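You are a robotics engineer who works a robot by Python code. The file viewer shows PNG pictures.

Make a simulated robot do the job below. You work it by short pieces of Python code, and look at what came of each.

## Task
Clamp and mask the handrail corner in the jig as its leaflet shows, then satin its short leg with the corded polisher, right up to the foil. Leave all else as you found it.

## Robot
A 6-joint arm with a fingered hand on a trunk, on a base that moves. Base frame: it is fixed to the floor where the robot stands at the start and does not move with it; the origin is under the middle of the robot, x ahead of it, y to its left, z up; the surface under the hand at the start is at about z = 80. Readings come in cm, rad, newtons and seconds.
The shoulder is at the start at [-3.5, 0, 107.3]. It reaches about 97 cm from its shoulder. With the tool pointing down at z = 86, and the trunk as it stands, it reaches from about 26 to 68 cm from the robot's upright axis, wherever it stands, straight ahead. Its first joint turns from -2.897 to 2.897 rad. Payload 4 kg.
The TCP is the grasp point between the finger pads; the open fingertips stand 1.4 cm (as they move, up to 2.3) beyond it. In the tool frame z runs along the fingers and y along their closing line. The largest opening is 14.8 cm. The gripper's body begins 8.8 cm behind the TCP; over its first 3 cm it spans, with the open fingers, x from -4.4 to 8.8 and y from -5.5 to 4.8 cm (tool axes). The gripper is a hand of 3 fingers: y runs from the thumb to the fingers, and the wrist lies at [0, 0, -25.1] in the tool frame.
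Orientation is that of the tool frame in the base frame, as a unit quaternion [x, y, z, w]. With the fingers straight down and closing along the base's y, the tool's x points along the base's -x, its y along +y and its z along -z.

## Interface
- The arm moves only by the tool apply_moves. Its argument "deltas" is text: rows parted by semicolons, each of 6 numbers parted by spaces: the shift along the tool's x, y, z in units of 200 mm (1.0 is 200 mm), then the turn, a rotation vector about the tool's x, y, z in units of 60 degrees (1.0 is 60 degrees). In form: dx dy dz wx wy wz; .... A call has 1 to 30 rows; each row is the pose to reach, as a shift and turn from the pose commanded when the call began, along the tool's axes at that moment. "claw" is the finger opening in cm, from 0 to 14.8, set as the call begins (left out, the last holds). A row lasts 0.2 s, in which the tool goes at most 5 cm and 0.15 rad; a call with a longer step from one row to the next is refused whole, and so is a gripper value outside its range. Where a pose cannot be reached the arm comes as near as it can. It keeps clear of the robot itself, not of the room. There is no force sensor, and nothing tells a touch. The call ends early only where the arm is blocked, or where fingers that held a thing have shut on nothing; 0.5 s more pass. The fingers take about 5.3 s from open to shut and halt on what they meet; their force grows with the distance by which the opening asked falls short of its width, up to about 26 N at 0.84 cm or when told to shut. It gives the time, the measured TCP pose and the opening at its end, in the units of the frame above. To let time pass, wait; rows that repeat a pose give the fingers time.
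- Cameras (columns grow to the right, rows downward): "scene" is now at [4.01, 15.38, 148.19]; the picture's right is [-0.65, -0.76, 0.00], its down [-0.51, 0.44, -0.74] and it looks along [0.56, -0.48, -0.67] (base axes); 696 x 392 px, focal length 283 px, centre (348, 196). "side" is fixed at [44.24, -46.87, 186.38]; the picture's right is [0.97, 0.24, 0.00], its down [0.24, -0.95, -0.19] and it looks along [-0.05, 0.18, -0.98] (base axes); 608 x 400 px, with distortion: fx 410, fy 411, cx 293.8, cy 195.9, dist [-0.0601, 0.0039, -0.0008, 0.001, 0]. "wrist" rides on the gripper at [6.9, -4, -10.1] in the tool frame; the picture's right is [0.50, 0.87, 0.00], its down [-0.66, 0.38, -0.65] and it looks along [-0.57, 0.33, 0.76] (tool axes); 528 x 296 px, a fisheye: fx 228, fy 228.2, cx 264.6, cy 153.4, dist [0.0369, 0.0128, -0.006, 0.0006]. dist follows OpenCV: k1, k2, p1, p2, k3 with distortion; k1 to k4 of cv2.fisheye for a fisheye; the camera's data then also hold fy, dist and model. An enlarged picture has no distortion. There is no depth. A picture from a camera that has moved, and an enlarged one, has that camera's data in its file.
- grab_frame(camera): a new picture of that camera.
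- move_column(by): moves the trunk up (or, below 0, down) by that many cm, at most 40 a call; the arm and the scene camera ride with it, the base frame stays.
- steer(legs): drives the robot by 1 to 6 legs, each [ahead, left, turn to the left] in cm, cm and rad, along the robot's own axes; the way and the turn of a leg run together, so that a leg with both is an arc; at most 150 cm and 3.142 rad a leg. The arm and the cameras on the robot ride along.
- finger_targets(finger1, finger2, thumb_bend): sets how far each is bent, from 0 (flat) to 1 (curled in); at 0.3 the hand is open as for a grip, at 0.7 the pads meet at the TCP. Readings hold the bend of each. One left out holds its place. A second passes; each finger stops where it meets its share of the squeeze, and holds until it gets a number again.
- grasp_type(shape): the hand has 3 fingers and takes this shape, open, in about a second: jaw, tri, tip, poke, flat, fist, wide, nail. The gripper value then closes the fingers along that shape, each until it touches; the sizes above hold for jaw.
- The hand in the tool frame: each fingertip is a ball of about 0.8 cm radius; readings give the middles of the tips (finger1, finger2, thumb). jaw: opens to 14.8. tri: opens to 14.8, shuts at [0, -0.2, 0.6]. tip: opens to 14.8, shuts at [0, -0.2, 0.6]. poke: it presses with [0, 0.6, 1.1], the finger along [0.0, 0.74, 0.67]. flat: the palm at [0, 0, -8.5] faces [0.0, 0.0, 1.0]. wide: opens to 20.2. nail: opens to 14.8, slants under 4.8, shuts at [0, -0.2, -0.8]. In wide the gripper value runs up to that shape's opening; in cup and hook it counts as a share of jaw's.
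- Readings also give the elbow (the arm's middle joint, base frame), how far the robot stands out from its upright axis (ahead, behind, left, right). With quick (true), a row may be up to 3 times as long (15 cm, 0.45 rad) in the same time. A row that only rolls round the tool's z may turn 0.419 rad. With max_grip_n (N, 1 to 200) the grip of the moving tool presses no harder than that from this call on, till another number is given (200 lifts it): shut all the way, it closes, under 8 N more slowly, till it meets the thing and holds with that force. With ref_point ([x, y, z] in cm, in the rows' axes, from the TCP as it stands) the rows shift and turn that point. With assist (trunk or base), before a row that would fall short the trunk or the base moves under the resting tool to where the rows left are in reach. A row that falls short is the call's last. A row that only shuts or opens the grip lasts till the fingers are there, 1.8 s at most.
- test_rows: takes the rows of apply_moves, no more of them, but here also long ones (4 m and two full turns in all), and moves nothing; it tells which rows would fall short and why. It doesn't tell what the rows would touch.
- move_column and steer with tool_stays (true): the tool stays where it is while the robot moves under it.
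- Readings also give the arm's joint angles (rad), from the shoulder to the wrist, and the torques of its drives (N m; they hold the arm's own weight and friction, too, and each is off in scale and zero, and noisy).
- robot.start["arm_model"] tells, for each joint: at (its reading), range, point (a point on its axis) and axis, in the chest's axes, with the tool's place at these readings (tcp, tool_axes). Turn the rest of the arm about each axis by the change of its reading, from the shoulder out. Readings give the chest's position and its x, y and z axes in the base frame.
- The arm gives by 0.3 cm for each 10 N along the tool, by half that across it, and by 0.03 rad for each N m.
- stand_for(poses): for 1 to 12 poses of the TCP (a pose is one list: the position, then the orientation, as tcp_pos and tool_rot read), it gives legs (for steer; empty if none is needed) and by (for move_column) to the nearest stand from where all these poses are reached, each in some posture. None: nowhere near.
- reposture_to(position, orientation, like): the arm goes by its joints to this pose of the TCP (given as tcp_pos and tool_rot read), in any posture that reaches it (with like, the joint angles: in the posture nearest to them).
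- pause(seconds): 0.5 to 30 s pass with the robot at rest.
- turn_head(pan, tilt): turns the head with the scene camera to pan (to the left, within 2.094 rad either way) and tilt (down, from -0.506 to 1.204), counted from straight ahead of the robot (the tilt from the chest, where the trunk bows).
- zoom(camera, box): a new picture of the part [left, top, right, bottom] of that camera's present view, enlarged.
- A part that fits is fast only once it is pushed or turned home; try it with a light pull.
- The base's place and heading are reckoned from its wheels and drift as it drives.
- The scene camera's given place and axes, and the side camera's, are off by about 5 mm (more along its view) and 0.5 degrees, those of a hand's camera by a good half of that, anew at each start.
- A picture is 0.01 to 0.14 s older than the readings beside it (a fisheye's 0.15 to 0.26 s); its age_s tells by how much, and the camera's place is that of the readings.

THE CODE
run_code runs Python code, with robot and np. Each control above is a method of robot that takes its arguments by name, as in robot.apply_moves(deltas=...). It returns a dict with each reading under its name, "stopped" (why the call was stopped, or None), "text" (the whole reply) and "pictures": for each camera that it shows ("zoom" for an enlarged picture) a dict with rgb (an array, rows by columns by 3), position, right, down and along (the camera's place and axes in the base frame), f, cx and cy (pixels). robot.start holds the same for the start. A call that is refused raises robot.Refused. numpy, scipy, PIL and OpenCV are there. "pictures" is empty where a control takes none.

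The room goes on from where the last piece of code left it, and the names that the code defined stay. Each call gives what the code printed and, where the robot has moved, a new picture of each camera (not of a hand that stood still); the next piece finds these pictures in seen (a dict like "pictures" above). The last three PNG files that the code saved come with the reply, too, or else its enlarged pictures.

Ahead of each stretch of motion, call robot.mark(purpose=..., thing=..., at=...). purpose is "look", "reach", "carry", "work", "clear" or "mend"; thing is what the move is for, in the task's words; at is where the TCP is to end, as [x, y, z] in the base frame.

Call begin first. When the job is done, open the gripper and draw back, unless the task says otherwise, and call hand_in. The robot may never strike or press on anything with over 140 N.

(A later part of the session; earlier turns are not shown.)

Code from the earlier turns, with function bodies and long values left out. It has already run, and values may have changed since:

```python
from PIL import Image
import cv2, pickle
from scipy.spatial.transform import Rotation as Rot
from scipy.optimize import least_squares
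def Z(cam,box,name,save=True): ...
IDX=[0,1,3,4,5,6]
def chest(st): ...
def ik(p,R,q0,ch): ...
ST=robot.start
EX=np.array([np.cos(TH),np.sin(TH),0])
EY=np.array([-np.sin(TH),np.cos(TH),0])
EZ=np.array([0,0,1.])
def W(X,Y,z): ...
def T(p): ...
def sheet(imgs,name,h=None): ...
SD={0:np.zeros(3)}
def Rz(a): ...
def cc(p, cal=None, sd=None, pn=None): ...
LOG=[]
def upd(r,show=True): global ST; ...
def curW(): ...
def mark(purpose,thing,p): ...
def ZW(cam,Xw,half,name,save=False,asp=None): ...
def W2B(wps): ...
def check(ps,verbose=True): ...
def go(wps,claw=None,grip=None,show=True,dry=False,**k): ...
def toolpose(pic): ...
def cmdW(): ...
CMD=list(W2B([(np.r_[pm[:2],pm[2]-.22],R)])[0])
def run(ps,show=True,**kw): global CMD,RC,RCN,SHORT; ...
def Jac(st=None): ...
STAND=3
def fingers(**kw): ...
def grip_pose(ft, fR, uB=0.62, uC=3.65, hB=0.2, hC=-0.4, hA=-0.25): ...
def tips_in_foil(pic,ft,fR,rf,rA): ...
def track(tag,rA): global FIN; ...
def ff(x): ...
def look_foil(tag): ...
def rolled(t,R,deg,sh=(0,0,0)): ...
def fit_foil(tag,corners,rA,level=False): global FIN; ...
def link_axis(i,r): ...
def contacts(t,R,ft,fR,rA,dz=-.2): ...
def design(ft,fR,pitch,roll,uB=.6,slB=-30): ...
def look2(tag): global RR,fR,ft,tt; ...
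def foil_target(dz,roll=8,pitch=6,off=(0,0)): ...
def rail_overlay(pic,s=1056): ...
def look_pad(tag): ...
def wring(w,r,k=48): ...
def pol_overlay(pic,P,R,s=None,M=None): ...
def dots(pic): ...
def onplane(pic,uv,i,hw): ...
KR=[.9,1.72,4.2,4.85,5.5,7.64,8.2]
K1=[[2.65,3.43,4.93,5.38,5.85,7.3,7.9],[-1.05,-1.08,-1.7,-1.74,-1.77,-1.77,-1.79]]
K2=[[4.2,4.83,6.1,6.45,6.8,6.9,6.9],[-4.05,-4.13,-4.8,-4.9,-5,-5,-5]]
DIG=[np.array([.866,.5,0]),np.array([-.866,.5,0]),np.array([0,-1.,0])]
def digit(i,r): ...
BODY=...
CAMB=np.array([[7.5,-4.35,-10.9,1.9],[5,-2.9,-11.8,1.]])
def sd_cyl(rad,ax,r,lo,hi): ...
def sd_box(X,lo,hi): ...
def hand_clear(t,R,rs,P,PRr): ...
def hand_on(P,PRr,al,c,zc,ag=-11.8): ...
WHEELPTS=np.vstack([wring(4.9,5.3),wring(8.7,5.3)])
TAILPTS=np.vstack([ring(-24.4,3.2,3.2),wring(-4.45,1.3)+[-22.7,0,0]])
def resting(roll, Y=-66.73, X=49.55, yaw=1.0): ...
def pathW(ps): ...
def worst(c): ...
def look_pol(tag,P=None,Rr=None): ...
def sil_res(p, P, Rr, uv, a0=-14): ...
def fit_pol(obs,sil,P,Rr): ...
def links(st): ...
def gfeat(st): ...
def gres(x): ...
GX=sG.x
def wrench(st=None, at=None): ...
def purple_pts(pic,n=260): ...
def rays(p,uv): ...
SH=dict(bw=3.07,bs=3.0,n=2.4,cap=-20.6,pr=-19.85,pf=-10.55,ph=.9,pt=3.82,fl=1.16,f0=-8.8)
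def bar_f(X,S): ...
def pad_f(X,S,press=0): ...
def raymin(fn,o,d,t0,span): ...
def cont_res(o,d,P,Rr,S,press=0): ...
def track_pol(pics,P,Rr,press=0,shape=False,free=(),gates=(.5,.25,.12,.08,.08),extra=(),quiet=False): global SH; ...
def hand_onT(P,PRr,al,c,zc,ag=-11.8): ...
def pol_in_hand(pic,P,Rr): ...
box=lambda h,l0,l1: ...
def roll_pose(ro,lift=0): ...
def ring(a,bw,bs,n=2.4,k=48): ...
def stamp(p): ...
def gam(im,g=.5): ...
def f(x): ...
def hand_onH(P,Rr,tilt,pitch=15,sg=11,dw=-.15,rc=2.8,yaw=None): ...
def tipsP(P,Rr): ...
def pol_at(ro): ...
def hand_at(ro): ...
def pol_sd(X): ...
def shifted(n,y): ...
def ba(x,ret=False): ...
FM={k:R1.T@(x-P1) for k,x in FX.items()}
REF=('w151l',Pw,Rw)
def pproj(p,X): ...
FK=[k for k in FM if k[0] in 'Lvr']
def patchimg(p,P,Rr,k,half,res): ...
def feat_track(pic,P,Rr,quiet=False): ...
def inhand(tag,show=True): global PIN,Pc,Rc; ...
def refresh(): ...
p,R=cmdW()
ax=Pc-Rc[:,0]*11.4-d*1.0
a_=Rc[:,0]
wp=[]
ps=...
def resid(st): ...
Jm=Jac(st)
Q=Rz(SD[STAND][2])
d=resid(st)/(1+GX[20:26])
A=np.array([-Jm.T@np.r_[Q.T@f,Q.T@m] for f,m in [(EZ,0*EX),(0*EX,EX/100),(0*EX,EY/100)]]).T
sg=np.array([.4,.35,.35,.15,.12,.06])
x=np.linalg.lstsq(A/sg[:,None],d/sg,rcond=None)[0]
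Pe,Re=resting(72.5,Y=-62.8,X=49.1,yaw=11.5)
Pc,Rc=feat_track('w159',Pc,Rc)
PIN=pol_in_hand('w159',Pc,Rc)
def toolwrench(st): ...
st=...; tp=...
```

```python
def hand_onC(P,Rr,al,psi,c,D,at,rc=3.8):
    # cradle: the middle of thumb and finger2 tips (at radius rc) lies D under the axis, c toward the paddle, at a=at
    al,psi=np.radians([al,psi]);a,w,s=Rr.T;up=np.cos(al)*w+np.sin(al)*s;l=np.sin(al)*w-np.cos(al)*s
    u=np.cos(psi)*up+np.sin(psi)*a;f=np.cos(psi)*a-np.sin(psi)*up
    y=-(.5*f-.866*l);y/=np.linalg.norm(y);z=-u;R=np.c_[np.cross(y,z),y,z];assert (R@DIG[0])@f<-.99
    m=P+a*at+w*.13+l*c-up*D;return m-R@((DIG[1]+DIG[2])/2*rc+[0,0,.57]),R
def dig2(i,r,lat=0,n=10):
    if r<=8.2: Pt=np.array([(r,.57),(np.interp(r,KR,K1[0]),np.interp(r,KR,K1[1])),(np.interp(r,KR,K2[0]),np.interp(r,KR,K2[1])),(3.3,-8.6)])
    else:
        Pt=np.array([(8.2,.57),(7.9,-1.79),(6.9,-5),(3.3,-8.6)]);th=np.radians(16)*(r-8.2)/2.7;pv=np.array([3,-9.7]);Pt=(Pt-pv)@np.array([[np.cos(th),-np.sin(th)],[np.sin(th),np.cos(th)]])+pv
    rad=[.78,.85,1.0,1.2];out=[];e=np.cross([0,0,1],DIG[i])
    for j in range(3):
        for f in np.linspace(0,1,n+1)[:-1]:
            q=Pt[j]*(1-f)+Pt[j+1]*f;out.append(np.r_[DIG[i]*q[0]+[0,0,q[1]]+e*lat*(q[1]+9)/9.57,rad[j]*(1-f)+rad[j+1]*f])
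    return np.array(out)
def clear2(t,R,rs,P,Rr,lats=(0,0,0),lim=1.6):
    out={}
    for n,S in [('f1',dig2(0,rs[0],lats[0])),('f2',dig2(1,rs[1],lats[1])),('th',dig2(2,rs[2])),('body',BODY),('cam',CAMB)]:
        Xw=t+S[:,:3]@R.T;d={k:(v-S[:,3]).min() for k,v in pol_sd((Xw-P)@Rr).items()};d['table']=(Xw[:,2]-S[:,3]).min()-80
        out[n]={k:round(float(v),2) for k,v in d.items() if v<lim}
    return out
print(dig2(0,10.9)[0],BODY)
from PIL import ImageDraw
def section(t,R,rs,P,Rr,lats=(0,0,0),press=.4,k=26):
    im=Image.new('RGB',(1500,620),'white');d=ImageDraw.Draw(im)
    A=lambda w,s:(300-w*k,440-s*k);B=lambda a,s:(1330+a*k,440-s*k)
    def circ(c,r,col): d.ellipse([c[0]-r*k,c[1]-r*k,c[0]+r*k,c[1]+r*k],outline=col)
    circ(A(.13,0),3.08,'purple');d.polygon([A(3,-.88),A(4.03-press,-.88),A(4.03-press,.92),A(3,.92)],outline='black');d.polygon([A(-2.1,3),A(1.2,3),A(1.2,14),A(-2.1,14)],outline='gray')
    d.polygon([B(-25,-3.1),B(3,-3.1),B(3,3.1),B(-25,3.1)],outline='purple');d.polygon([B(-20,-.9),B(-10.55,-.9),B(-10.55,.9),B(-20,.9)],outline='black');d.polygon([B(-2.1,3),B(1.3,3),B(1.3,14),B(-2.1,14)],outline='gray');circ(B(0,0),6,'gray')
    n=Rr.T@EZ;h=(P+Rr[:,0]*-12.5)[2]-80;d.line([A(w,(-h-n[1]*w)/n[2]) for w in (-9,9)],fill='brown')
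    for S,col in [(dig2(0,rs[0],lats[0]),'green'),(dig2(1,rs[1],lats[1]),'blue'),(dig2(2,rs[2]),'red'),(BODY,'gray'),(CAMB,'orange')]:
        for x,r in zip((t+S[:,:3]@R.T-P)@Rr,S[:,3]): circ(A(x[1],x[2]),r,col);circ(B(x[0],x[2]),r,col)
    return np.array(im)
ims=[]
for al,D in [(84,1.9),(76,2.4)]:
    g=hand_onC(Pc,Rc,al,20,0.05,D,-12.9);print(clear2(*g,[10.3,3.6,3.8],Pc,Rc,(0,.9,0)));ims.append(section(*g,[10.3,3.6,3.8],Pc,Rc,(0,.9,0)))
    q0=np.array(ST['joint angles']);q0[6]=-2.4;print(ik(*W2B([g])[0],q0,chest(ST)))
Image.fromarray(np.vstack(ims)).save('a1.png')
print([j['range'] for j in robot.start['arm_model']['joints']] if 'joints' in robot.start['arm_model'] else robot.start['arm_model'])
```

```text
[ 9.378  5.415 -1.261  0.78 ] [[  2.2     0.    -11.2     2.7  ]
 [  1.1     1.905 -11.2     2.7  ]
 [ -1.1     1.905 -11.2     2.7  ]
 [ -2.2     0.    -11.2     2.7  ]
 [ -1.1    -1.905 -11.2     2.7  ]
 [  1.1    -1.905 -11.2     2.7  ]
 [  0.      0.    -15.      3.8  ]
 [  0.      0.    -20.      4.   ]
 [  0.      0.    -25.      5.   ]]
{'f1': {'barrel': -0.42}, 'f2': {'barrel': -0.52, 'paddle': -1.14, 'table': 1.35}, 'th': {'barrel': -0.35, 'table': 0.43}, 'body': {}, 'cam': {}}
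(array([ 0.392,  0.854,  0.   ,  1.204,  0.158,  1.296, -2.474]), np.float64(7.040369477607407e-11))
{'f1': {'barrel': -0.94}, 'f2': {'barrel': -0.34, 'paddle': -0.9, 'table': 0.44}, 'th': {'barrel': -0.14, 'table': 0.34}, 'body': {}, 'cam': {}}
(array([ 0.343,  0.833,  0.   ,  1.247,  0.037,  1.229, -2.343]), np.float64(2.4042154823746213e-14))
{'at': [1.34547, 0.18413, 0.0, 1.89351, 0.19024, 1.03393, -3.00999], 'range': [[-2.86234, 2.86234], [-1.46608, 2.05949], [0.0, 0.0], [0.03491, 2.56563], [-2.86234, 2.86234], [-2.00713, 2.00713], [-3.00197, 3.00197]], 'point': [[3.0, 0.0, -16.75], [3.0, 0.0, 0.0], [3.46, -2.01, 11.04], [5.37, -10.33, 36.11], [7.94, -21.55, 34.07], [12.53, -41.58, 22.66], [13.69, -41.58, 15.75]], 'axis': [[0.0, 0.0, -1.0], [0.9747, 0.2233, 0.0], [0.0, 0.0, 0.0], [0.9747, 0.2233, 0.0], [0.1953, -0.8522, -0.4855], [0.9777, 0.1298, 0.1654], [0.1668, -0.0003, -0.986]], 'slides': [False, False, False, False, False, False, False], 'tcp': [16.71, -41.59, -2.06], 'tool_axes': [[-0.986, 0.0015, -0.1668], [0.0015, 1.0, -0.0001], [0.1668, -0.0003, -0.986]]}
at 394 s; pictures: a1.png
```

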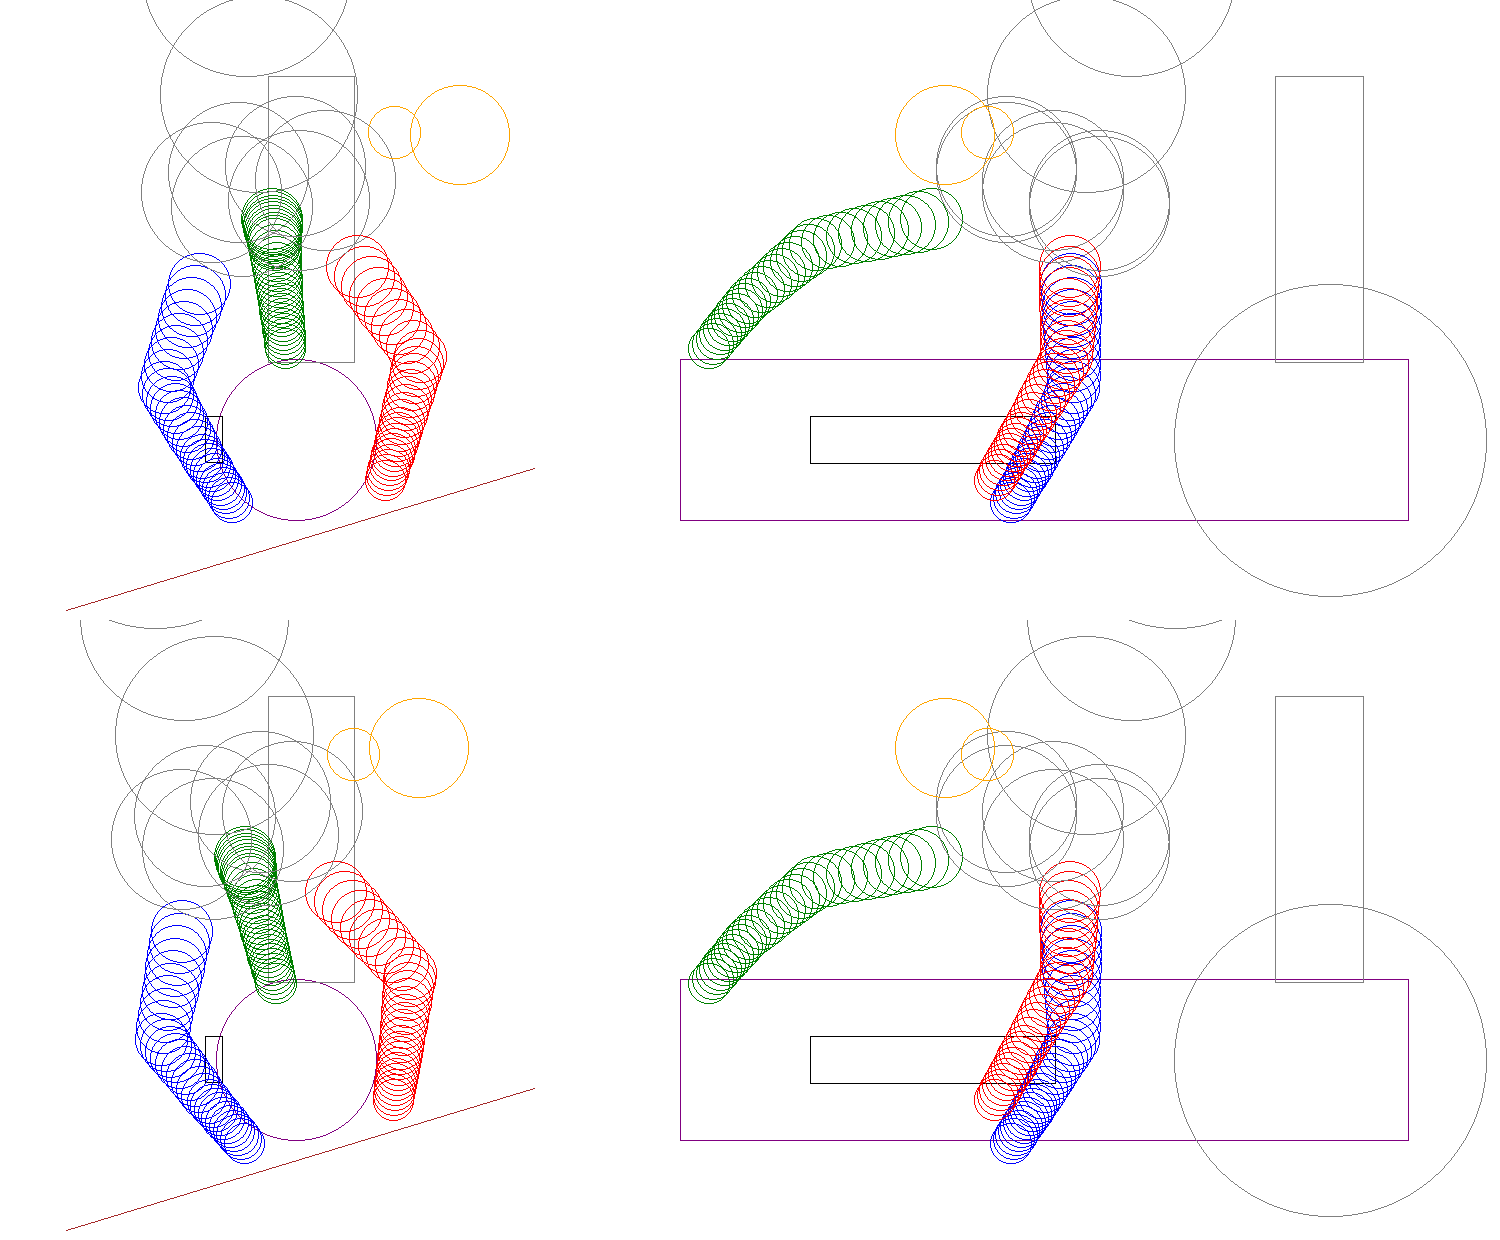

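```python
from scipy.optimize import brentq
def contact(t,R,i,r,P,Rr,lat=0,press=.4):
    S=dig2(i,r,lat,40);X=(t+S[:,:3]@R.T-P)@Rr;v=X[:,1:]-[.13,0];db=np.linalg.norm(v,axis=1)-3.0-S[:,3]
    q=np.clip(X,[-20,3,-.88],[-10.55,4.0-press,.92]);dp=np.linalg.norm(X-q,axis=1)-S[:,3];j=db.argmin();k=dp.argmin()
    nb=v[j]/np.linalg.norm(v[j]);np_=(X[k]-q[k])/max(np.linalg.norm(X[k]-q[k]),1e-6)
    return dict(db=db[j],angb=np.degrees(np.arcsin(-nb[1])),ab=X[j,0],jb=j/40,dp=dp[k],angp=np.degrees(np.arcsin(-np_[2])),ap=q[k,0],jp=k/40,tip=X[0],low=((t+S[:,:3]@R.T)[:,2]-S[:,3]).min()-80)
def hand_onC2(P,Rr,al,psi,rt,at,low=.35):
    # by the thumb: touching the barrel's back at radius rt, its tip at a=at and 'low' over the bench
    t,R=hand_onC(P,Rr,al,psi,0,2,at)
    def f(x): c=contact(t+x,R,2,rt,P,Rr);return [c['db'],c['low']-low,c['tip'][0]-at]
    return t+least_squares(f,np.zeros(3),diff_step=None).x,R
for psi in [22,30,36]:
 for al in [78,84,90]:
  for rt in [2.6,3.3,4.0]:
    t,R=hand_onC2(Pc,Rc,al,psi,rt,-12.8);ct=contact(t,R,2,rt,Pc,Rc)
    r2=max(r for r in np.arange(2,8,.05) if contact(t,R,1,r,Pc,Rc,-.4)['dp']<0);c2=contact(t,R,1,r2,Pc,Rc,-.4);c2o=contact(t,R,1,r2+1.8,Pc,Rc,0,0);c1=contact(t,R,0,8.2,Pc,Rc)
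    print(psi,al,rt,'| th ang %.0f j %.2f a %.1f'%(ct['angb'],ct['jb'],ct['ab']),'| f2 r %.2f ang %.0f j %.2f a %.1f gap %.2f tip s %.2f lowopen %.2f'%(r2,c2['angp'],c2['jp'],c2['ap'],c2['db'],c2['tip'][2],c2o['low']),'| f1 gap %.2f'%c1['db'],c1['tip'].round(1),worst({k:v for k,v in clear2(t,R,[8.2,r2,rt],Pc,Rc,lim=5).items() if k in('body','cam')}))
```

```text
22 78 2.6 | th ang 24 j 0.05 a -12.7 | f2 r 5.25 ang 27 j 1.10 a -10.6 gap 0.52 tip s -3.45 lowopen 0.30 | f1 gap -2.33 [-21.6  -0.3   1.4] (2.23, 'body', 'handle')
22 78 3.3 | th ang 15 j 0.35 a -12.4 | f2 r 4.45 ang 27 j 1.02 a -11.3 gap 0.50 tip s -3.14 lowopen 0.55 | f1 gap -2.38 [-21.9   0.2   1.4] (2.72, 'body', 'barrel')
22 78 4.0 | th ang 6 j 0.57 a -12.1 | f2 r 3.70 ang 34 j 0.93 a -12.1 gap 0.37 tip s -2.82 lowopen 0.80 | f1 gap -2.23 [-22.3   0.7   1.4] (2.92, 'body', 'barrel')
22 84 2.6 | th ang 26 j 0.00 a -12.8 | f2 r 5.75 ang 10 j 0.90 a -10.7 gap 0.56 tip s -2.87 lowopen 1.17 | f1 gap -1.93 [-21.6  -0.7   1.7] (1.92, 'body', 'handle')
22 84 3.3 | th ang 21 j 0.15 a -12.6 | f2 r 4.85 ang 15 j 0.75 a -11.5 gap 0.55 tip s -2.55 lowopen 1.41 | f1 gap -2.03 [-21.9  -0.1   1.7] (2.35, 'body', 'handle')
22 84 4.0 | th ang 12 j 0.40 a -12.3 | f2 r 4.20 ang 20 j 0.60 a -12.3 gap 0.53 tip s -2.27 lowopen 1.65 | f1 gap -1.92 [-22.3   0.5   1.8] (2.79, 'body', 'handle')
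22 90 2.6 | th ang 26 j 0.00 a -12.8 | f2 r 5.95 ang -0 j 0.60 a -10.9 gap 0.48 tip s -2.14 lowopen 2.10 | f1 gap -1.54 [-21.6  -1.    1.9] (2.03, 'body', 'handle')
22 90 3.3 | th ang 26 j 0.00 a -12.8 | f2 r 5.15 ang 8 j 0.42 a -11.8 gap 0.54 tip s -1.85 lowopen 2.33 | f1 gap -1.66 [-21.9  -0.4   2.1] (2.34, 'body', 'handle')
22 90 4.0 | th ang 18 j 0.23 a -12.5 | f2 r 4.45 ang 12 j 0.28 a -12.6 gap 0.54 tip s -1.58 lowopen 2.56 | f1 gap -1.59 [-22.3   0.1   2.2] (2.7, 'body', 'handle')
30 78 2.6 | th ang 26 j 0.00 a -12.8 | f2 r 5.00 ang 39 j 1.15 a -10.6 gap 0.41 tip s -3.47 lowopen 0.06 | f1 gap -1.23 [-21.   -0.1   2.5] (-0.31, 'body', 'handle')
30 78 3.3 | th ang 18 j 0.28 a -12.4 | f2 r 4.30 ang 29 j 1.10 a -10.9 gap 0.47 tip s -3.11 lowopen 0.39 | f1 gap -1.16 [-21.3   0.5   2.6] (0.26, 'body', 'handle')
30 78 4.0 | th ang 8 j 0.57 a -12.0 | f2 r 3.55 ang 38 j 0.97 a -11.8 gap 0.29 tip s -2.70 lowopen 0.73 | f1 gap -0.96 [-21.6   1.    2.7] (0.8, 'body', 'handle')
30 84 2.6 | th ang 26 j 0.00 a -12.8 | f2 r 5.65 ang 17 j 1.00 a -10.6 gap 0.54 tip s -2.99 lowopen 0.87 | f1 gap -0.85 [-21.   -0.5   2.9] (-0.72, 'body', 'handle')
30 84 3.3 | th ang 24 j 0.07 a -12.7 | f2 r 4.80 ang 18 j 0.82 a -11.2 gap 0.56 tip s -2.59 lowopen 1.21 | f1 gap -0.82 [-21.3   0.1   3. ] (-0.28, 'body', 'handle')
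30 84 4.0 | th ang 14 j 0.38 a -12.3 | f2 r 4.15 ang 23 j 0.62 a -12.1 gap 0.54 tip s -2.24 lowopen 1.53 | f1 gap -0.64 [-21.6   0.6   3.1] (0.2, 'body', 'handle')
30 90 2.6 | th ang 26 j 0.00 a -12.8 | f2 r 5.95 ang 1 j 0.72 a -10.7 gap 0.49 tip s -2.30 lowopen 1.79 | f1 gap -0.46 [-21.   -1.    3.1] (-0.57, 'body', 'handle')
30 90 3.3 | th ang 26 j 0.00 a -12.8 | f2 r 5.10 ang 8 j 0.50 a -11.6 gap 0.53 tip s -1.91 lowopen 2.11 | f1 gap -0.45 [-21.3  -0.4   3.3] (-0.28, 'body', 'handle')
30 90 4.0 | th ang 20 j 0.20 a -12.5 | f2 r 4.45 ang 15 j 0.28 a -12.5 gap 0.57 tip s -1.57 lowopen 2.43 | f1 gap -0.31 [-21.6   0.2   3.5] (0.07, 'body', 'handle')
36 78 2.6 | th ang 26 j 0.00 a -12.8 | f2 r 4.65 ang 50 j 1.18 a -10.6 gap 0.24 tip s -3.38 lowopen -0.06 | f1 gap -0.42 [-20.5   0.1   3.4] (-2.0, 'body', 'handle')
36 78 3.3 | th ang 21 j 0.20 a -12.5 | f2 r 4.10 ang 32 j 1.18 a -10.6 gap 0.39 tip s -3.04 lowopen 0.30 | f1 gap -0.30 [-20.8   0.7   3.4] (-1.35, 'body', 'handle')
36 78 4.0 | th ang 10 j 0.55 a -11.9 | f2 r 3.35 ang 33 j 1.07 a -11.5 gap 0.13 tip s -2.57 lowopen 0.71 | f1 gap -0.07 [-21.1   1.2   3.6] (-0.77, 'body', 'handle')
36 84 2.6 | th ang 26 j 0.00 a -12.8 | f2 r 5.50 ang 33 j 1.00 a -10.6 gap 0.50 tip s -3.04 lowopen 0.67 | f1 gap -0.05 [-20.5  -0.5   3.7] (-2.5, 'body', 'handle')
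36 84 3.3 | th ang 26 j 0.00 a -12.8 | f2 r 4.75 ang 18 j 0.93 a -11.0 gap 0.56 tip s -2.61 lowopen 1.07 | f1 gap 0.04 [-20.8   0.2   3.8] (-2.11, 'body', 'handle')
36 84 4.0 | th ang 16 j 0.35 a -12.2 | f2 r 4.05 ang 26 j 0.65 a -12.0 gap 0.49 tip s -2.18 lowopen 1.46 | f1 gap 0.25 [-21.1   0.7   4. ] (-1.61, 'body', 'handle')
36 90 2.6 | th ang 26 j 0.00 a -12.8 | f2 r 5.90 ang 4 j 0.82 a -10.6 gap 0.49 tip s -2.40 lowopen 1.57 | f1 gap 0.33 [-20.5  -1.    3.9] (-2.23, 'body', 'handle')
36 90 3.3 | th ang 26 j 0.00 a -12.8 | f2 r 5.10 ang 11 j 0.55 a -11.5 gap 0.55 tip s -1.96 lowopen 1.95 | f1 gap 0.41 [-20.8  -0.4   4.2] (-2.0, 'body', 'handle')
36 90 4.0 | th ang 22 j 0.15 a -12.6 | f2 r 4.40 ang 17 j 0.28 a -12.5 gap 0.55 tip s -1.55 lowopen 2.33 | f1 gap 0.58 [-21.1   0.2   4.4] (-1.72, 'body', 'handle')
at 394 s; pictures: none, as the robot has not moved
```

```python
gC=hand_onC2(Pc,Rc,81,28,3.3,-13.6,low=.4)
RS=[8.2,7.3,4.3]
print(clear2(*gC,RS,Pc,Rc),contact(*gC,0,8.2,Pc,Rc))
p,R=cmdW();Rt=gC[1]
def tiltyaw(R):
    z=-R[:,2];v=np.cross(EZ,z);v=v/np.linalg.norm(v)*np.arccos(z[2]);return v,Rot.from_rotvec(-v).as_matrix()@R
v0,Y0=tiltyaw(R);v1,Y1=tiltyaw(Rt);dy=Rot.from_matrix(Y1@Y0.T).as_rotvec()[2]%(2*np.pi);print(np.degrees(dy))
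def Rf(f,g=None): g=f if g is None else g;return Rot.from_rotvec(v0*(1-g)+v1*g).as_matrix()@Rz(dy*f)@Y0
pre=(gC[0]+W(-.4,0.2,6.0),Rt)
wp=[(p+W(-1.5,-1.2,4.5),Rf(.03,.1)),(W(45.5,-65,93.5),Rf(.25,.4)),(W(44.8,-64.5,94),Rf(.5,.6)),(W(44.8,-63.8,93),Rf(.78,.85)),(pre[0]+W(-.3,0,1.5),Rf(.97,1)),pre]
ps=go(wp,dry=True,w=.147,blend=4)
for t,R_ in pathW(ps): print(T(t).round(1),worst(clear2(t,R_,RS,Pc,Rc,lim=3)))
```

```text
{'f1': {'barrel': -1.36}, 'f2': {'barrel': 1.53, 'paddle': 0.87, 'table': 0.79}, 'th': {'barrel': 0.51, 'table': 0.06}, 'body': {'handle': 1.16}, 'cam': {}} {'db': np.float64(-1.2057960581291456), 'angb': np.float64(-88.06790907876672), 'ab': np.float64(-22.29690655621777), 'jb': np.float64(0.0), 'dp': np.float64(3.1618743675581786), 'angp': np.float64(-30.985030960043265), 'ap': np.float64(-20.0), 'jp': np.float64(0.2), 'tip': array([-22.297,   0.217,   2.573]), 'low': np.float64(5.142066037334544)}
215.70494484555954
rows 31 max err 0.00 qmin [ 0.367  0.639  0.     1.062  0.069  1.169 -2.399] qmax [0.586 0.848 0.    1.373 0.658 1.57  0.808] qend [ 0.367  0.848  0.     1.062  0.069  1.556 -2.399]
[ 49.1 -63.2  86.5] (-0.53, 'f2', 'barrel')
[ 48.8 -63.5  87.5] (0.05, 'f2', 'barrel')
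[ 48.3 -63.9  89. ] (1.1, 'f1', 'barrel')
[ 47.8 -64.2  90.3] (1.93, 'f1', 'barrel')
[ 47.4 -64.4  90.9] (2.19, 'f1', 'barrel')
[ 47.  -64.5  91.4] (2.44, 'f1', 'barrel')
[ 46.6 -64.6  92. ] (2.94, 'f1', 'barrel')
[ 46.2 -64.8  92.5] (9, '', '')
[ 45.8 -64.9  93.1] (9, '', '')
[ 45.5 -65.   93.5] (9, '', '')
[ 45.4 -64.9  93.6] (9, '', '')
[ 45.2 -64.8  93.7] (9, '', '')
[ 45.1 -64.7  93.8] (9, '', '')
[ 45.  -64.7  93.8] (9, '', '')
[ 44.9 -64.6  93.9] (9, '', '')
[ 44.8 -64.5  93.9] (9, '', '')
[ 44.8 -64.4  93.9] (9, '', '')
[ 44.8 -64.3  93.7] (9, '', '')
[ 44.8 -64.2  93.6] (9, '', '')
[ 44.8 -64.1  93.4] (2.86, 'f2', 'barrel')
[ 44.8 -64.   93.3] (2.57, 'f2', 'barrel')
[ 44.8 -63.9  93.1] (2.49, 'f2', 'barrel')
[ 44.8 -63.8  92.9] (2.55, 'f2', 'barrel')
[ 44.9 -63.6  92.5] (2.66, 'f2', 'barrel')
[ 45.1 -63.4  91.9] (2.9, 'f2', 'barrel')
[ 45.2 -63.2  91.4] (2.83, 'f2', 'paddle')
[ 45.3 -63.   90.9] (2.96, 'f2', 'paddle')
[ 45.4 -62.9  90.6] (2.43, 'th', 'barrel')
[ 45.5 -62.8  90. ] (1.79, 'th', 'barrel')
[ 45.6 -62.8  89.3] (1.07, 'th', 'barrel')
[ 45.7 -62.8  88.8] (0.61, 'th', 'barrel')
at 394 s; pictures: none, as the robot has not moved
```

```python
gC=hand_onC2(Pc,Rc,81,29.5,3.3,-13.7,low=.4);Rt=gC[1]
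v1,Y1=tiltyaw(Rt);dy=Rot.from_matrix(Y1@Y0.T).as_rotvec()[2]%(2*np.pi)
pre=(gC[0]+W(-.5,-0.2,6.3),Rt)
wp=[(p+W(-1.5,-1.5,5),Rf(.02,.1)),(W(45.3,-65,93.8),Rf(.25,.4)),(W(44.6,-64.5,94.2),Rf(.5,.6)),(W(44.6,-63.8,93.4),Rf(.78,.85)),(pre[0]+W(-.3,0,1.5),Rf(.97,1)),pre]
ps=go(wp,dry=True,w=.147,blend=4,vend=1.0)
cl=[worst(clear2(t,R_,[8.2]*3,Pc,Rc,lim=3)) for t,R_ in pathW(ps)];print(cl)
if min(c[0] for c in cl[2:])>1:
    mark('mend','corded polisher',gC[0])
    go(wp,w=.147,blend=4,vend=1.0,claw=14.8);print(wrench())
    look_pol('160',Pc,Rc)
```

```text
rows 31 max err 0.00 qmin [ 0.371  0.637  0.     1.035  0.059  1.176 -2.402] qmax [0.59  0.861 0.    1.369 0.651 1.61  0.816] qend [ 0.371  0.861  0.     1.035  0.06   1.596 -2.402]
[(-0.06, 'f2', 'barrel'), (0.85, 'f2', 'barrel'), (1.98, 'f1', 'barrel'), (2.71, 'f1', 'barrel'), (2.77, 'f1', 'barrel'), (9, '', ''), (9, '', ''), (9, '', ''), (9, '', ''), (9, '', ''), (9, '', ''), (9, '', ''), (9, '', ''), (9, '', ''), (9, '', ''), (9, '', ''), (9, '', ''), (9, '', ''), (9, '', ''), (2.62, 'f2', 'barrel'), (2.39, 'f2', 'barrel'), (2.43, 'f2', 'barrel'), (2.6, 'f2', 'barrel'), (2.82, 'f2', 'barrel'), (2.99, 'f2', 'paddle'), (9, '', ''), (9, '', ''), (9, '', ''), (9, '', ''), (9, '', ''), (9, '', '')]
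rows 31 max err 0.00 qmin [ 0.371  0.637  0.     1.035  0.059  1.176 -2.402] qmax [0.59  0.861 0.    1.369 0.651 1.61  0.816] qend [ 0.371  0.861  0.     1.035  0.06   1.596 -2.402]
t 400.9 stopped None | TCP(table) [ 45.652 -63.163  88.98 ] head 130.7 z-axis [-0.49   0.021 -0.872] meas-cmd [ 0.088  0.037 -0.16 ] rot err [-0.007  0.002 -0.003] w 14.7
  tips [[7.07, 4.02, 0.62], [-7.12, 4.09, 0.59], [0.08, -8.22, 0.65]] bend [0.3, 0.3, 0.3]
  q [0.37, 0.871, 0.0, 1.021, 0.061, 1.606, -2.402] tq [3.1, -24.8, -1.4, -5.65, 0.15, 0.59, 0.0] chest [-33.02, -54.48, 107.82] base [-26.48, -54.89, -0.024]
(array([-0. ,  0.2, -1. ]), array([-9., 17.,  6.]))
at 401 s; pictures: scene, wrist, side, a1.png, a2.png
```

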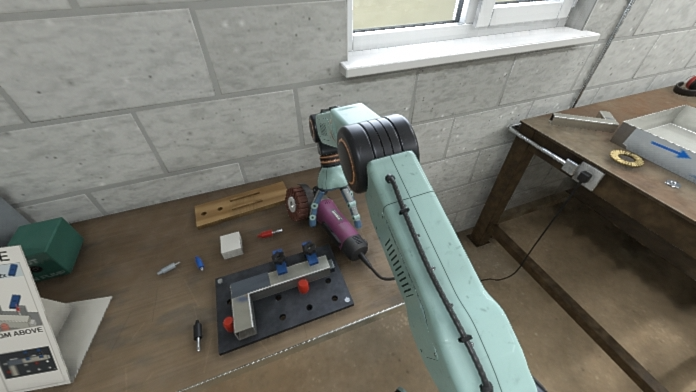

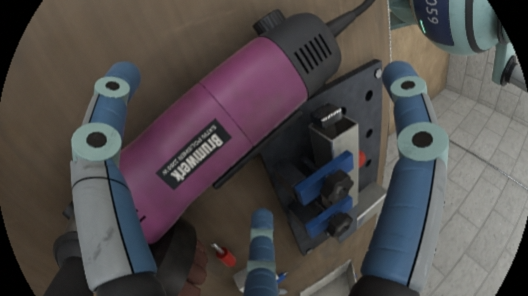

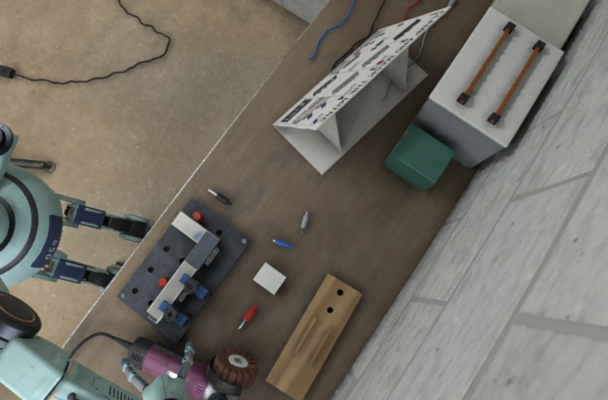

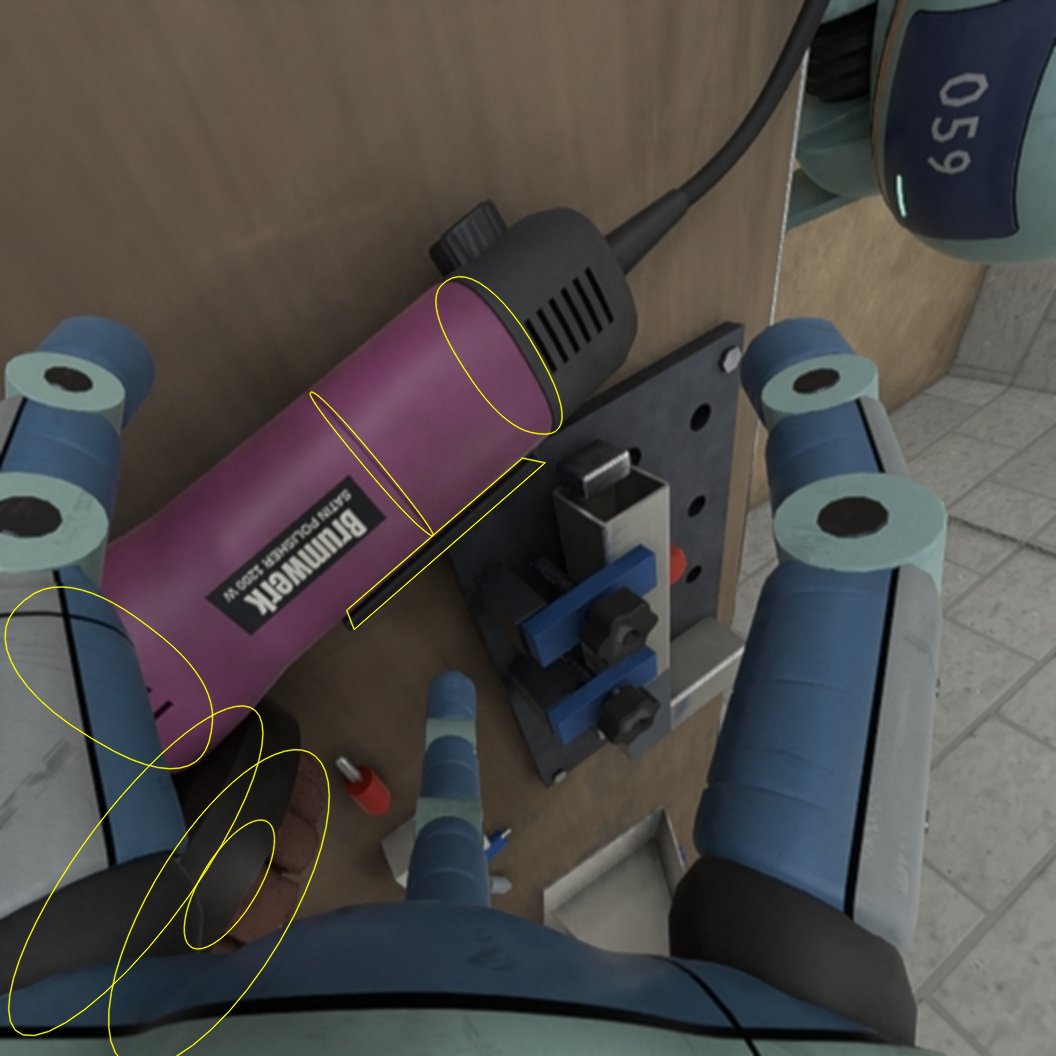

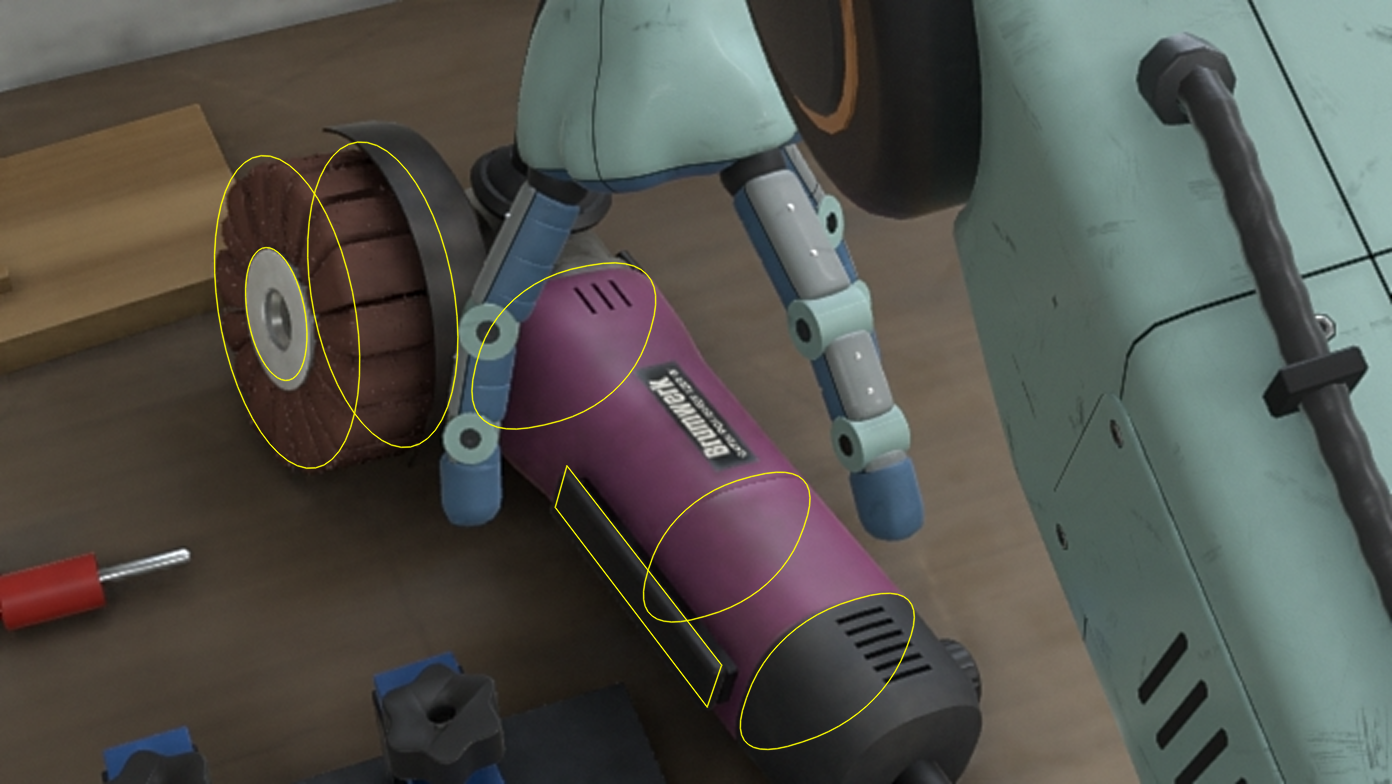

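```python
a=stamp(Z('wrist',[130,0,360,230],'w160l',False))
P2,R2=feat_track('w160l',Pc,Rc);P2,R2=feat_track('w160l',P2,R2)
def cr_in_hand(pic,P,Rr):
    t,R=toolpose(pic);u=-Rr.T@R[:,2];f=-Rr.T@R@DIG[0];l=np.cross(u,f)
    print('in hand: alpha %.1f psi %.1f yaw %.1f'%(np.degrees(np.arctan2(u[2],u[1])),np.degrees(np.arcsin(u[0])),np.degrees(np.arcsin(l[0]))),'tcp',(Rr.T@(t-P)).round(2));return R.T@(P-t),R.T@Rr
PIN=cr_in_hand('w160l',P2,R2);cr_in_hand('w160l',Pc,Rc)
im=cv2.resize(gam(a['rgb'],.6),None,fx=2,fy=2,interpolation=cv2.INTER_CUBIC)
for k,x in FM.items():
    u=pproj(cc('w160l'),P2+R2@x)[0]*2+.5;cv2.circle(im,(int(u[0]),int(u[1])),3,(255,255,0),1)
Image.fromarray(im).save('a1.png')
track_pol(['w160l'],P2,R2);
```

```text
features 4 px res 1.30 axis@grip [ 49.005 -61.835  82.944] a [ 0.902  0.387 -0.191] roll 66.1
features 5 px res 2.22 axis@grip [ 48.99  -61.815  83.576] a [ 0.945  0.323 -0.057] roll 60.9
in hand: alpha 72.0 psi 24.0 yaw 5.9 tcp [-15.46   2.36   4.79]
in hand: alpha 81.2 psi 29.9 yaw 0.1 tcp [-14.88   1.41   5.33]
res 0.005 {'w160l': [140, 0, 39]} axis@grip [ 49.418 -62.301  83.8  ] a [0.976 0.214 0.046] roll 73.7
at 401 s; pictures: a1.png
```

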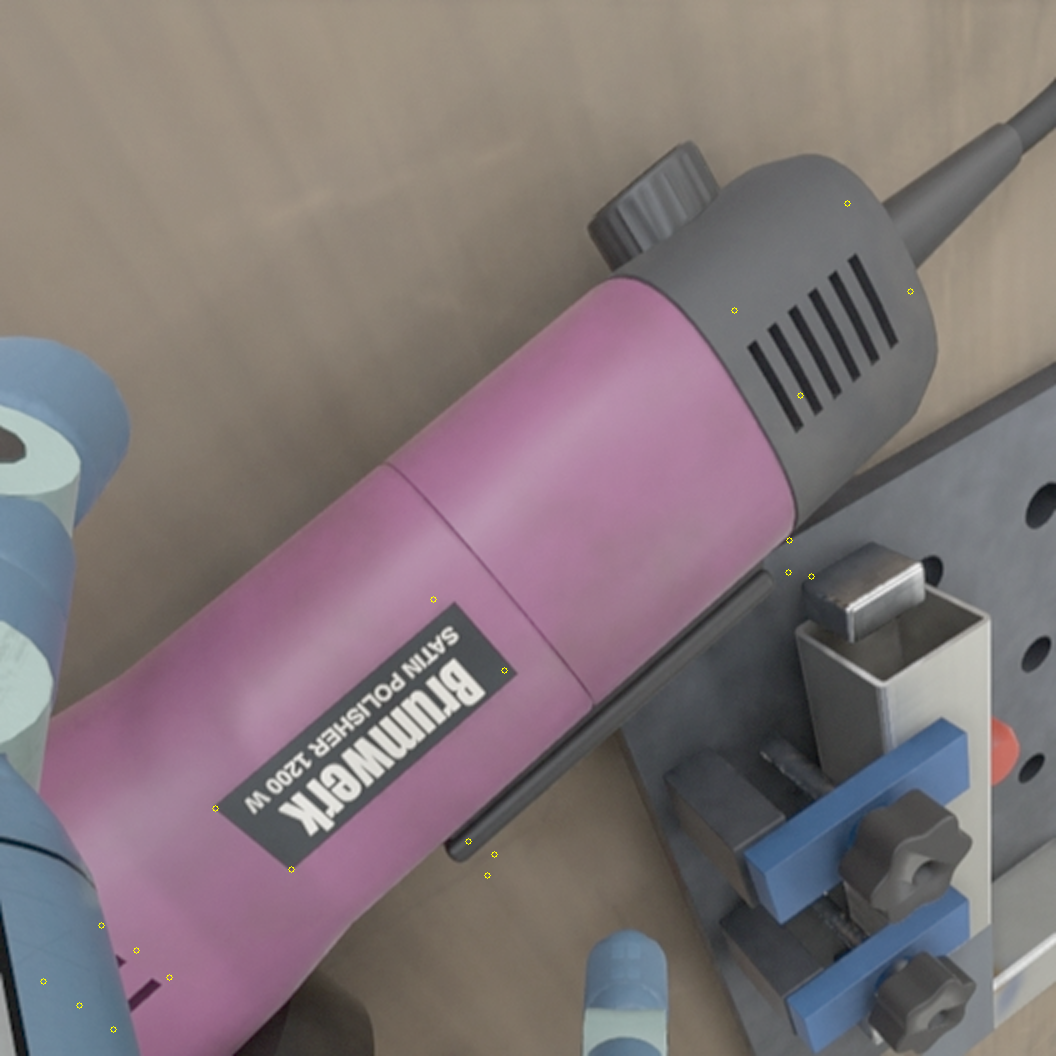

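```python
SH.update(pt=4.03,ph=.88)
man={'LrS':(457,602),'LrB':(519,673),'LfS':(212,804),'LfB':(288,871),'r1b':(752,344),'r1a':(800,430),'r6b':(853,257),'r6a':(895,346)}
P2,R2=track_pol(['w160l'],Pc,Rc,extra=[('w160l',FM[k],np.array(v)/2-.25,10) for k,v in man.items()])
print({k:(pproj(cc('w160l'),P2+R2@FM[k])[0]*2+.5-v).round(1).tolist() for k,v in man.items()})
PIN=cr_in_hand('w160l',P2,R2)
REF0=REF;REF=('w160l',P2,R2);FK0=list(FK);FM['Lm']=np.array([-11.6,.13,3.17]);FK=list(man)+['Lm']
def feat_obs(pic,P,Rr,half,srch,res):
    p=cc(pic);pr=cc(REF[0]);ob=[]
    for k in FK:
        A,e1,e2=patchimg(pr,REF[1],REF[2],k,half,res);B,_,_=patchimg(p,P,Rr,k,half+srch,res)
        m=cv2.matchTemplate(B,A,cv2.TM_CCOEFF_NORMED);j,i=np.unravel_index(m.argmax(),m.shape)
        if m.max()<.7 or min(i,j)==0 or max(i,j)==2*srch: continue
        sp=lambda a,b,c:(a-c)/(2*(a-2*b+c)+1e-9)
        du=(i-srch+sp(*m[j,i-1:i+2]))*res;dv=(j-srch+sp(*m[j-1:j+2,i]))*res;ob.append((k,pproj(p,P+Rr@(FM[k]+du*e1+dv*e2))[0]))
    return ob
def track2(pic,P,Rr,press=0):
    P,Rr=track_pol([pic],P,Rr,press=press,gates=(.9,.5,.25),quiet=True,extra=[(pic,FM['Lm'],pproj(cc(pic),P+Rr@FM['Lm'])[0],.05)])
    for it,(half,srch,res) in enumerate([(20,25,.05),(18,10,.04)]):
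        ob=feat_obs(pic,P,Rr,half,srch,res)
        if len(ob)>3:
            e=np.array([u-pproj(cc(pic),P+Rr@FM[k])[0] for k,u in ob]);dd=np.linalg.norm(e-np.median(e,0),axis=1);ob=[o for o,x in zip(ob,dd) if x<(14,6)[it]]
        P,Rr=track_pol([pic],P,Rr,press=press,gates=(.3,.12,.08),quiet=it==0,extra=[(pic,FM[k],u,10) for k,u in ob])
    print('features',{k:round(float(np.linalg.norm(u-pproj(cc(pic),P+Rr@FM[k])[0])),1) for k,u in ob});return P,Rr
import time;t0=time.time();P3,R3=track2('w160',Pc+W(.3,.3,-.3),Rc);cr_in_hand('w160',P3,R3);print(time.time()-t0)
```

```text
res 0.033 {'w160l': [137, 1, 37]} axis@grip [ 49.331 -62.278  83.687] a [0.976 0.214 0.04 ] roll 70.3
{'LrS': [-1.2, -2.4], 'LrB': [0.2, -0.3], 'LfS': [-1.1, 4.2], 'LfB': [0.8, -0.1], 'r1b': [-1.0, 1.0], 'r1a': [1.1, -0.8], 'r6b': [-1.8, 2.6], 'r6a': [1.8, 0.1]}
in hand: alpha 78.5 psi 30.6 yaw 0.2 tcp [-15.12   1.76   5.27]
res 0.020 {'w160': [118, 0, 31]} axis@grip [ 49.355 -62.285  83.77 ] a [0.977 0.21  0.048] roll 69.5
features {'LrS': 0.2, 'LrB': 0.4, 'LfS': 0.2, 'LfB': 0.3, 'r1b': 0.1, 'r1a': 0.1, 'r6b': 0.3, 'r6a': 0.0, 'Lm': 0.1}
in hand: alpha 77.6 psi 31.1 yaw 0.0 tcp [-15.09   1.81   5.2 ]
0.690972089767456
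at 401 s; pictures: none, as the robot has not moved
```

```python
for k in FM: FM[k]=FM[k]-[0,.13,0]
SH.update(pt=3.9)
P2,R2=track_pol(['w160l'],Pc,Rc,extra=[('w160l',FM[k],np.array(v)/2-.25,10) for k,v in man.items()]);PIN=cr_in_hand('w160l',P2,R2);REF=('w160l',P2,R2)
P3,R3=track2('w160',Pc+W(.3,.3,-.3),Rc);cr_in_hand('w160',P3,R3)
def contact(t,R,i,r,P,Rr,lat=0,press=.4):
    S=dig2(i,r,lat,40);X=(t+S[:,:3]@R.T-P)@Rr;v=X[:,1:];db=np.linalg.norm(v,axis=1)-3.05-S[:,3]
    q=np.clip(X,[-20,2.9,-.88],[-10.55,3.9-press,.92]);dp=np.linalg.norm(X-q,axis=1)-S[:,3];j=db.argmin();k=dp.argmin()
    nb=v[j]/np.linalg.norm(v[j]);np_=(X[k]-q[k])/max(np.linalg.norm(X[k]-q[k]),1e-6)
    return dict(db=db[j],angb=np.degrees(np.arcsin(-nb[1])),ab=X[j,0],jb=j/40,dp=dp[k],angp=np.degrees(np.arcsin(-np_[2])),ap=q[k,0],jp=k/40,tip=X[0],low=((t+S[:,:3]@R.T)[:,2]-S[:,3]).min()-80)
def rd(c): return {k:np.round(v,2).tolist() for k,v in c.items()}
Pq=P2-R2[:,0]*14+Rc[:,0]*14+W(0,0,-.05);Rq=Rc
gC=hand_onC2(Pq,Rq,81,30,3.3,-13.7,low=.42)
for i,r in [(0,8.2),(1,7.1),(1,5.6),(1,4.7),(2,4.2),(2,3.3)]: print(i,r,rd(contact(*gC,i,r,Pq,Rq,press=0 if r>5 else .4)))
print(T(gC[0]),T(cmdW()[0]))
```

```text
res 0.027 {'w160l': [139, 0, 40]} axis@grip [ 49.334 -62.279  83.706] a [0.976 0.214 0.041] roll 72.6
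in hand: alpha 80.8 psi 30.7 yaw 0.2 tcp [-15.11   1.54   5.32]
res 0.019 {'w160': [117, 0, 32]} axis@grip [ 49.344 -62.277  83.722] a [0.976 0.213 0.044] roll 72.2
features {'LrS': 0.1, 'LrB': 0.3, 'LfS': 0.2, 'LfB': 0.3, 'r1b': 0.2, 'r1a': 0.2, 'r6b': 0.3, 'r6a': 0.0, 'Lm': 0.1}
in hand: alpha 80.5 psi 30.8 yaw 0.2 tcp [-15.11   1.57   5.31]
0 8.2 {'db': -0.81, 'angb': -89.51, 'ab': -22.23, 'jb': 0.0, 'dp': 3.42, 'angp': -32.25, 'ap': -20.0, 'jp': 0.08, 'tip': [-22.23, 0.03, 3.02], 'low': 5.46}
1 7.1 {'db': 1.45, 'angb': -31.14, 'ab': -9.27, 'jb': 2.4, 'dp': 0.67, 'angp': 3.69, 'ap': -10.56, 'jp': 1.25, 'tip': [-12.05, 5.18, -3.74], 'low': 0.77}
1 5.6 {'db': 0.81, 'angb': 15.87, 'ab': -11.4, 'jb': 1.0, 'dp': -0.11, 'angp': 22.58, 'ap': -11.3, 'jp': 1.05, 'tip': [-12.7, 3.96, -3.17], 'low': 0.94}
1 4.7 {'db': 0.21, 'angb': 22.34, 'ab': -12.08, 'jb': 0.72, 'dp': -0.31, 'angp': 21.33, 'ap': -11.69, 'jp': 1.0, 'tip': [-13.09, 3.22, -2.82], 'low': 1.05}
2 4.2 {'db': 0.71, 'angb': 8.27, 'ab': -12.66, 'jb': 0.45, 'dp': 6.51, 'angp': -40.58, 'ap': -10.55, 'jp': 2.85, 'tip': [-13.31, -4.37, -1.49], 'low': 0.1}
2 3.3 {'db': -0.0, 'angb': 20.69, 'ab': -13.66, 'jb': 0.02, 'dp': 5.71, 'angp': 4.55, 'ap': -13.7, 'jp': 0.0, 'tip': [-13.7, -3.57, -1.39], 'low': 0.42}
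[ 46.457 -63.275  82.87 ] [ 45.564 -63.199  89.14 ]
at 401 s; pictures: none, as the robot has not moved
```

```python
gC=hand_onC2(Pq,Rq,81,30,4.0,-13.5,low=.2);RS=[8.2,7.0,4.1]
tip3=gC[0]+gC[1]@(DIG[0]*8.2+[0,0,.6])+EZ*.8;a_=Rq[:,0];lw=np.cross(EZ,a_)
def via(ang,dz,dl,da):
    Q=Rot.from_rotvec(-a_*np.radians(ang)).as_matrix();return tip3+Q@(gC[0]-tip3)+EZ*dz+lw*dl+a_*da+W(-.09,-.03,.1),Q@gC[1]
wp=[via(4,2.6,-.95,-.45),via(4,1.6,-.75,-.45),via(4,.8,-.3,-.45),via(0,0,0,0)]
kw=dict(v=1.2,w=.06,acc=.4,vend=.3,blend=.4)
ps=go(wp,dry=True,**kw)
for t,R_ in pathW(ps):
    c=[contact(t,R_,i,RS[i],Pq,Rq,press=0) for i in range(3)];print(T(t).round(2),'f1 %.2f w %.2f| f2 %.2f low %.2f | th %.2f low %.2f'%(c[0]['db'],c[0]['tip'][1],c[1]['dp'],c[1]['low'],c[2]['db'],c[2]['low']),clear2(t,R_,RS,Pq,Rq)['body'])
```

```text
rows 10 max err 0.00 qmin [ 0.349  0.859  0.     0.997  0.004  1.507 -2.399] qmax [ 0.371  0.971  0.     1.045  0.061  1.585 -2.348] qend [ 0.358  0.971  0.     0.997  0.061  1.53  -2.394]
[ 45.6  -63.27  88.85] f1 5.04 w 1.97| f2 2.51 low 6.75 | th 1.01 low 6.15 {}
[ 45.65 -63.37  88.39] f1 4.60 w 1.76| f2 2.12 low 6.23 | th 0.83 low 5.72 {}
[ 45.72 -63.53  87.74] f1 3.98 w 1.46| f2 1.67 low 5.49 | th 0.63 low 5.10 {}
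[ 45.81 -63.73  86.89] f1 3.17 w 1.06| f2 1.16 low 4.53 | th 0.50 low 4.31 {}
[ 45.93 -63.97  85.83] f1 2.19 w 0.58| f2 0.54 low 3.34 | th 0.55 low 3.31 {}
[ 45.93 -63.88  84.78] f1 1.14 w 0.38| f2 0.45 low 2.26 | th 0.47 low 2.28 {}
[ 45.85 -63.52  83.98] f1 0.28 w 0.50| f2 0.69 low 1.45 | th 0.29 low 1.47 {}
[ 45.93 -63.16  83.49] f1 -0.24 w 0.59| f2 0.95 low 1.12 | th 0.16 low 0.91 {}
[ 46.05 -62.89  83.19] f1 -0.57 w 0.63| f2 1.14 low 0.99 | th 0.07 low 0.52 {'handle': 1.22}
[ 46.13 -62.72  83.  ] f1 -0.79 w 0.65| f2 1.26 low 0.91 | th 0.03 low 0.26 {'handle': 0.95}
at 401 s; pictures: none, as the robot has not moved
```

```python
mark('reach','corded polisher',gC[0])
fingers(finger2=.37,thumb_bend=.522)
go(wp,**kw);print(wrench())
def inhand(tag,press=0,init=None,scene=True):
    global PIN,Pc,Rc
    a=stamp(Z('wrist',[110,0,450,296],'w'+tag,False))
    if scene: b=ZW('scene',curW()[0]+EX*4+EZ*2,75,'c'+tag);sheet([b['rgb']],'a2',784)
    sheet([gam(a['rgb'],.75)],'a1',1056);t,R=toolpose('w'+tag)
    Pc,Rc=track2('w'+tag,*(init or (t+R@PIN[0],R@PIN[1])),press=press);PIN=cr_in_hand('w'+tag,Pc,Rc)
    print('tips in polisher frame',((np.array(ST['fingertips'])-PIN[0])@PIN[1]).round(2).tolist(),'wheel low %.2f'%(Pc+WHEELPTS@Rc.T)[:,2].min(),'tail low %.2f'%(Pc+TAILPTS@Rc.T)[:,2].min(),'tips z',(t+np.array(ST['fingertips'])@R.T)[:,2].round(2))
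inhand('161',init=(Pq,Rq))
```

```text
t 402.1 stopped None | TCP(table) [ 45.64  -63.157  89.01 ] head 130.5 z-axis [-0.489  0.02  -0.872] meas-cmd [ 0.075  0.042 -0.13 ] rot err [-0.005  0.002  0.001] w 10.01
  tips [[7.07, 4.02, 0.62], [-5.97, 3.36, 0.58], [0.02, -4.93, 0.91]] bend [0.3, 0.37, 0.38]
  q [0.37, 0.871, 0.0, 1.021, 0.061, 1.606, -2.4] tq [3.24, -24.31, -1.45, -5.46, 0.14, 0.65, -0.04] chest [-33.04, -54.47, 107.82] base [-26.49, -54.89, -0.024]
rows 10 max err 0.00 qmin [ 0.349  0.86   0.     0.996  0.004  1.508 -2.399] qmax [ 0.371  0.972  0.     1.043  0.061  1.586 -2.348] qend [ 0.358  0.972  0.     0.996  0.061  1.531 -2.394]
t 404.6 stopped None | TCP(table) [ 46.248 -62.507  82.91 ] head 130.7 z-axis [-0.5    0.015 -0.866] meas-cmd [ 0.114  0.21  -0.089] rot err [-0.007  0.007 -0.004] w 9.63
  tips [[7.53, 4.27, 0.42], [-5.97, 3.36, 0.58], [0.04, -4.03, 0.51]] bend [0.27, 0.37, 0.51]
  q [0.354, 0.983, 0.0, 0.976, 0.061, 1.546, -2.393] tq [1.34, -23.14, -1.33, -4.58, 1.12, 0.57, -0.06] chest [-33.05, -54.5, 107.82] base [-26.49, -54.9, -0.024]
(array([-1.4, -2.7,  2.8]), array([-35., -55.,  13.]))
res 0.022 {'w161': [99, 1, 33]} axis@grip [ 49.198 -62.354  83.708] a [0.978 0.204 0.034] roll 72.5
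features {'LrS': 0.1, 'LrB': 0.2, 'LfS': 0.5, 'LfB': 0.2, 'r1b': 0.6, 'r6b': 0.5, 'Lm': 0.2}
in hand: alpha 80.3 psi 31.0 yaw -0.5 tcp [-14.73   0.07  -0.6 ]
tips in polisher frame [[-22.36, 0.61, 3.47], [-12.09, 5.54, -3.83], [-13.26, -3.61, -1.46]] wheel low 80.52 tail low 80.00 tips z [86.84 81.71 81.18]
at 405 s; pictures: scene, wrist, side, a2.png, a1.png
```

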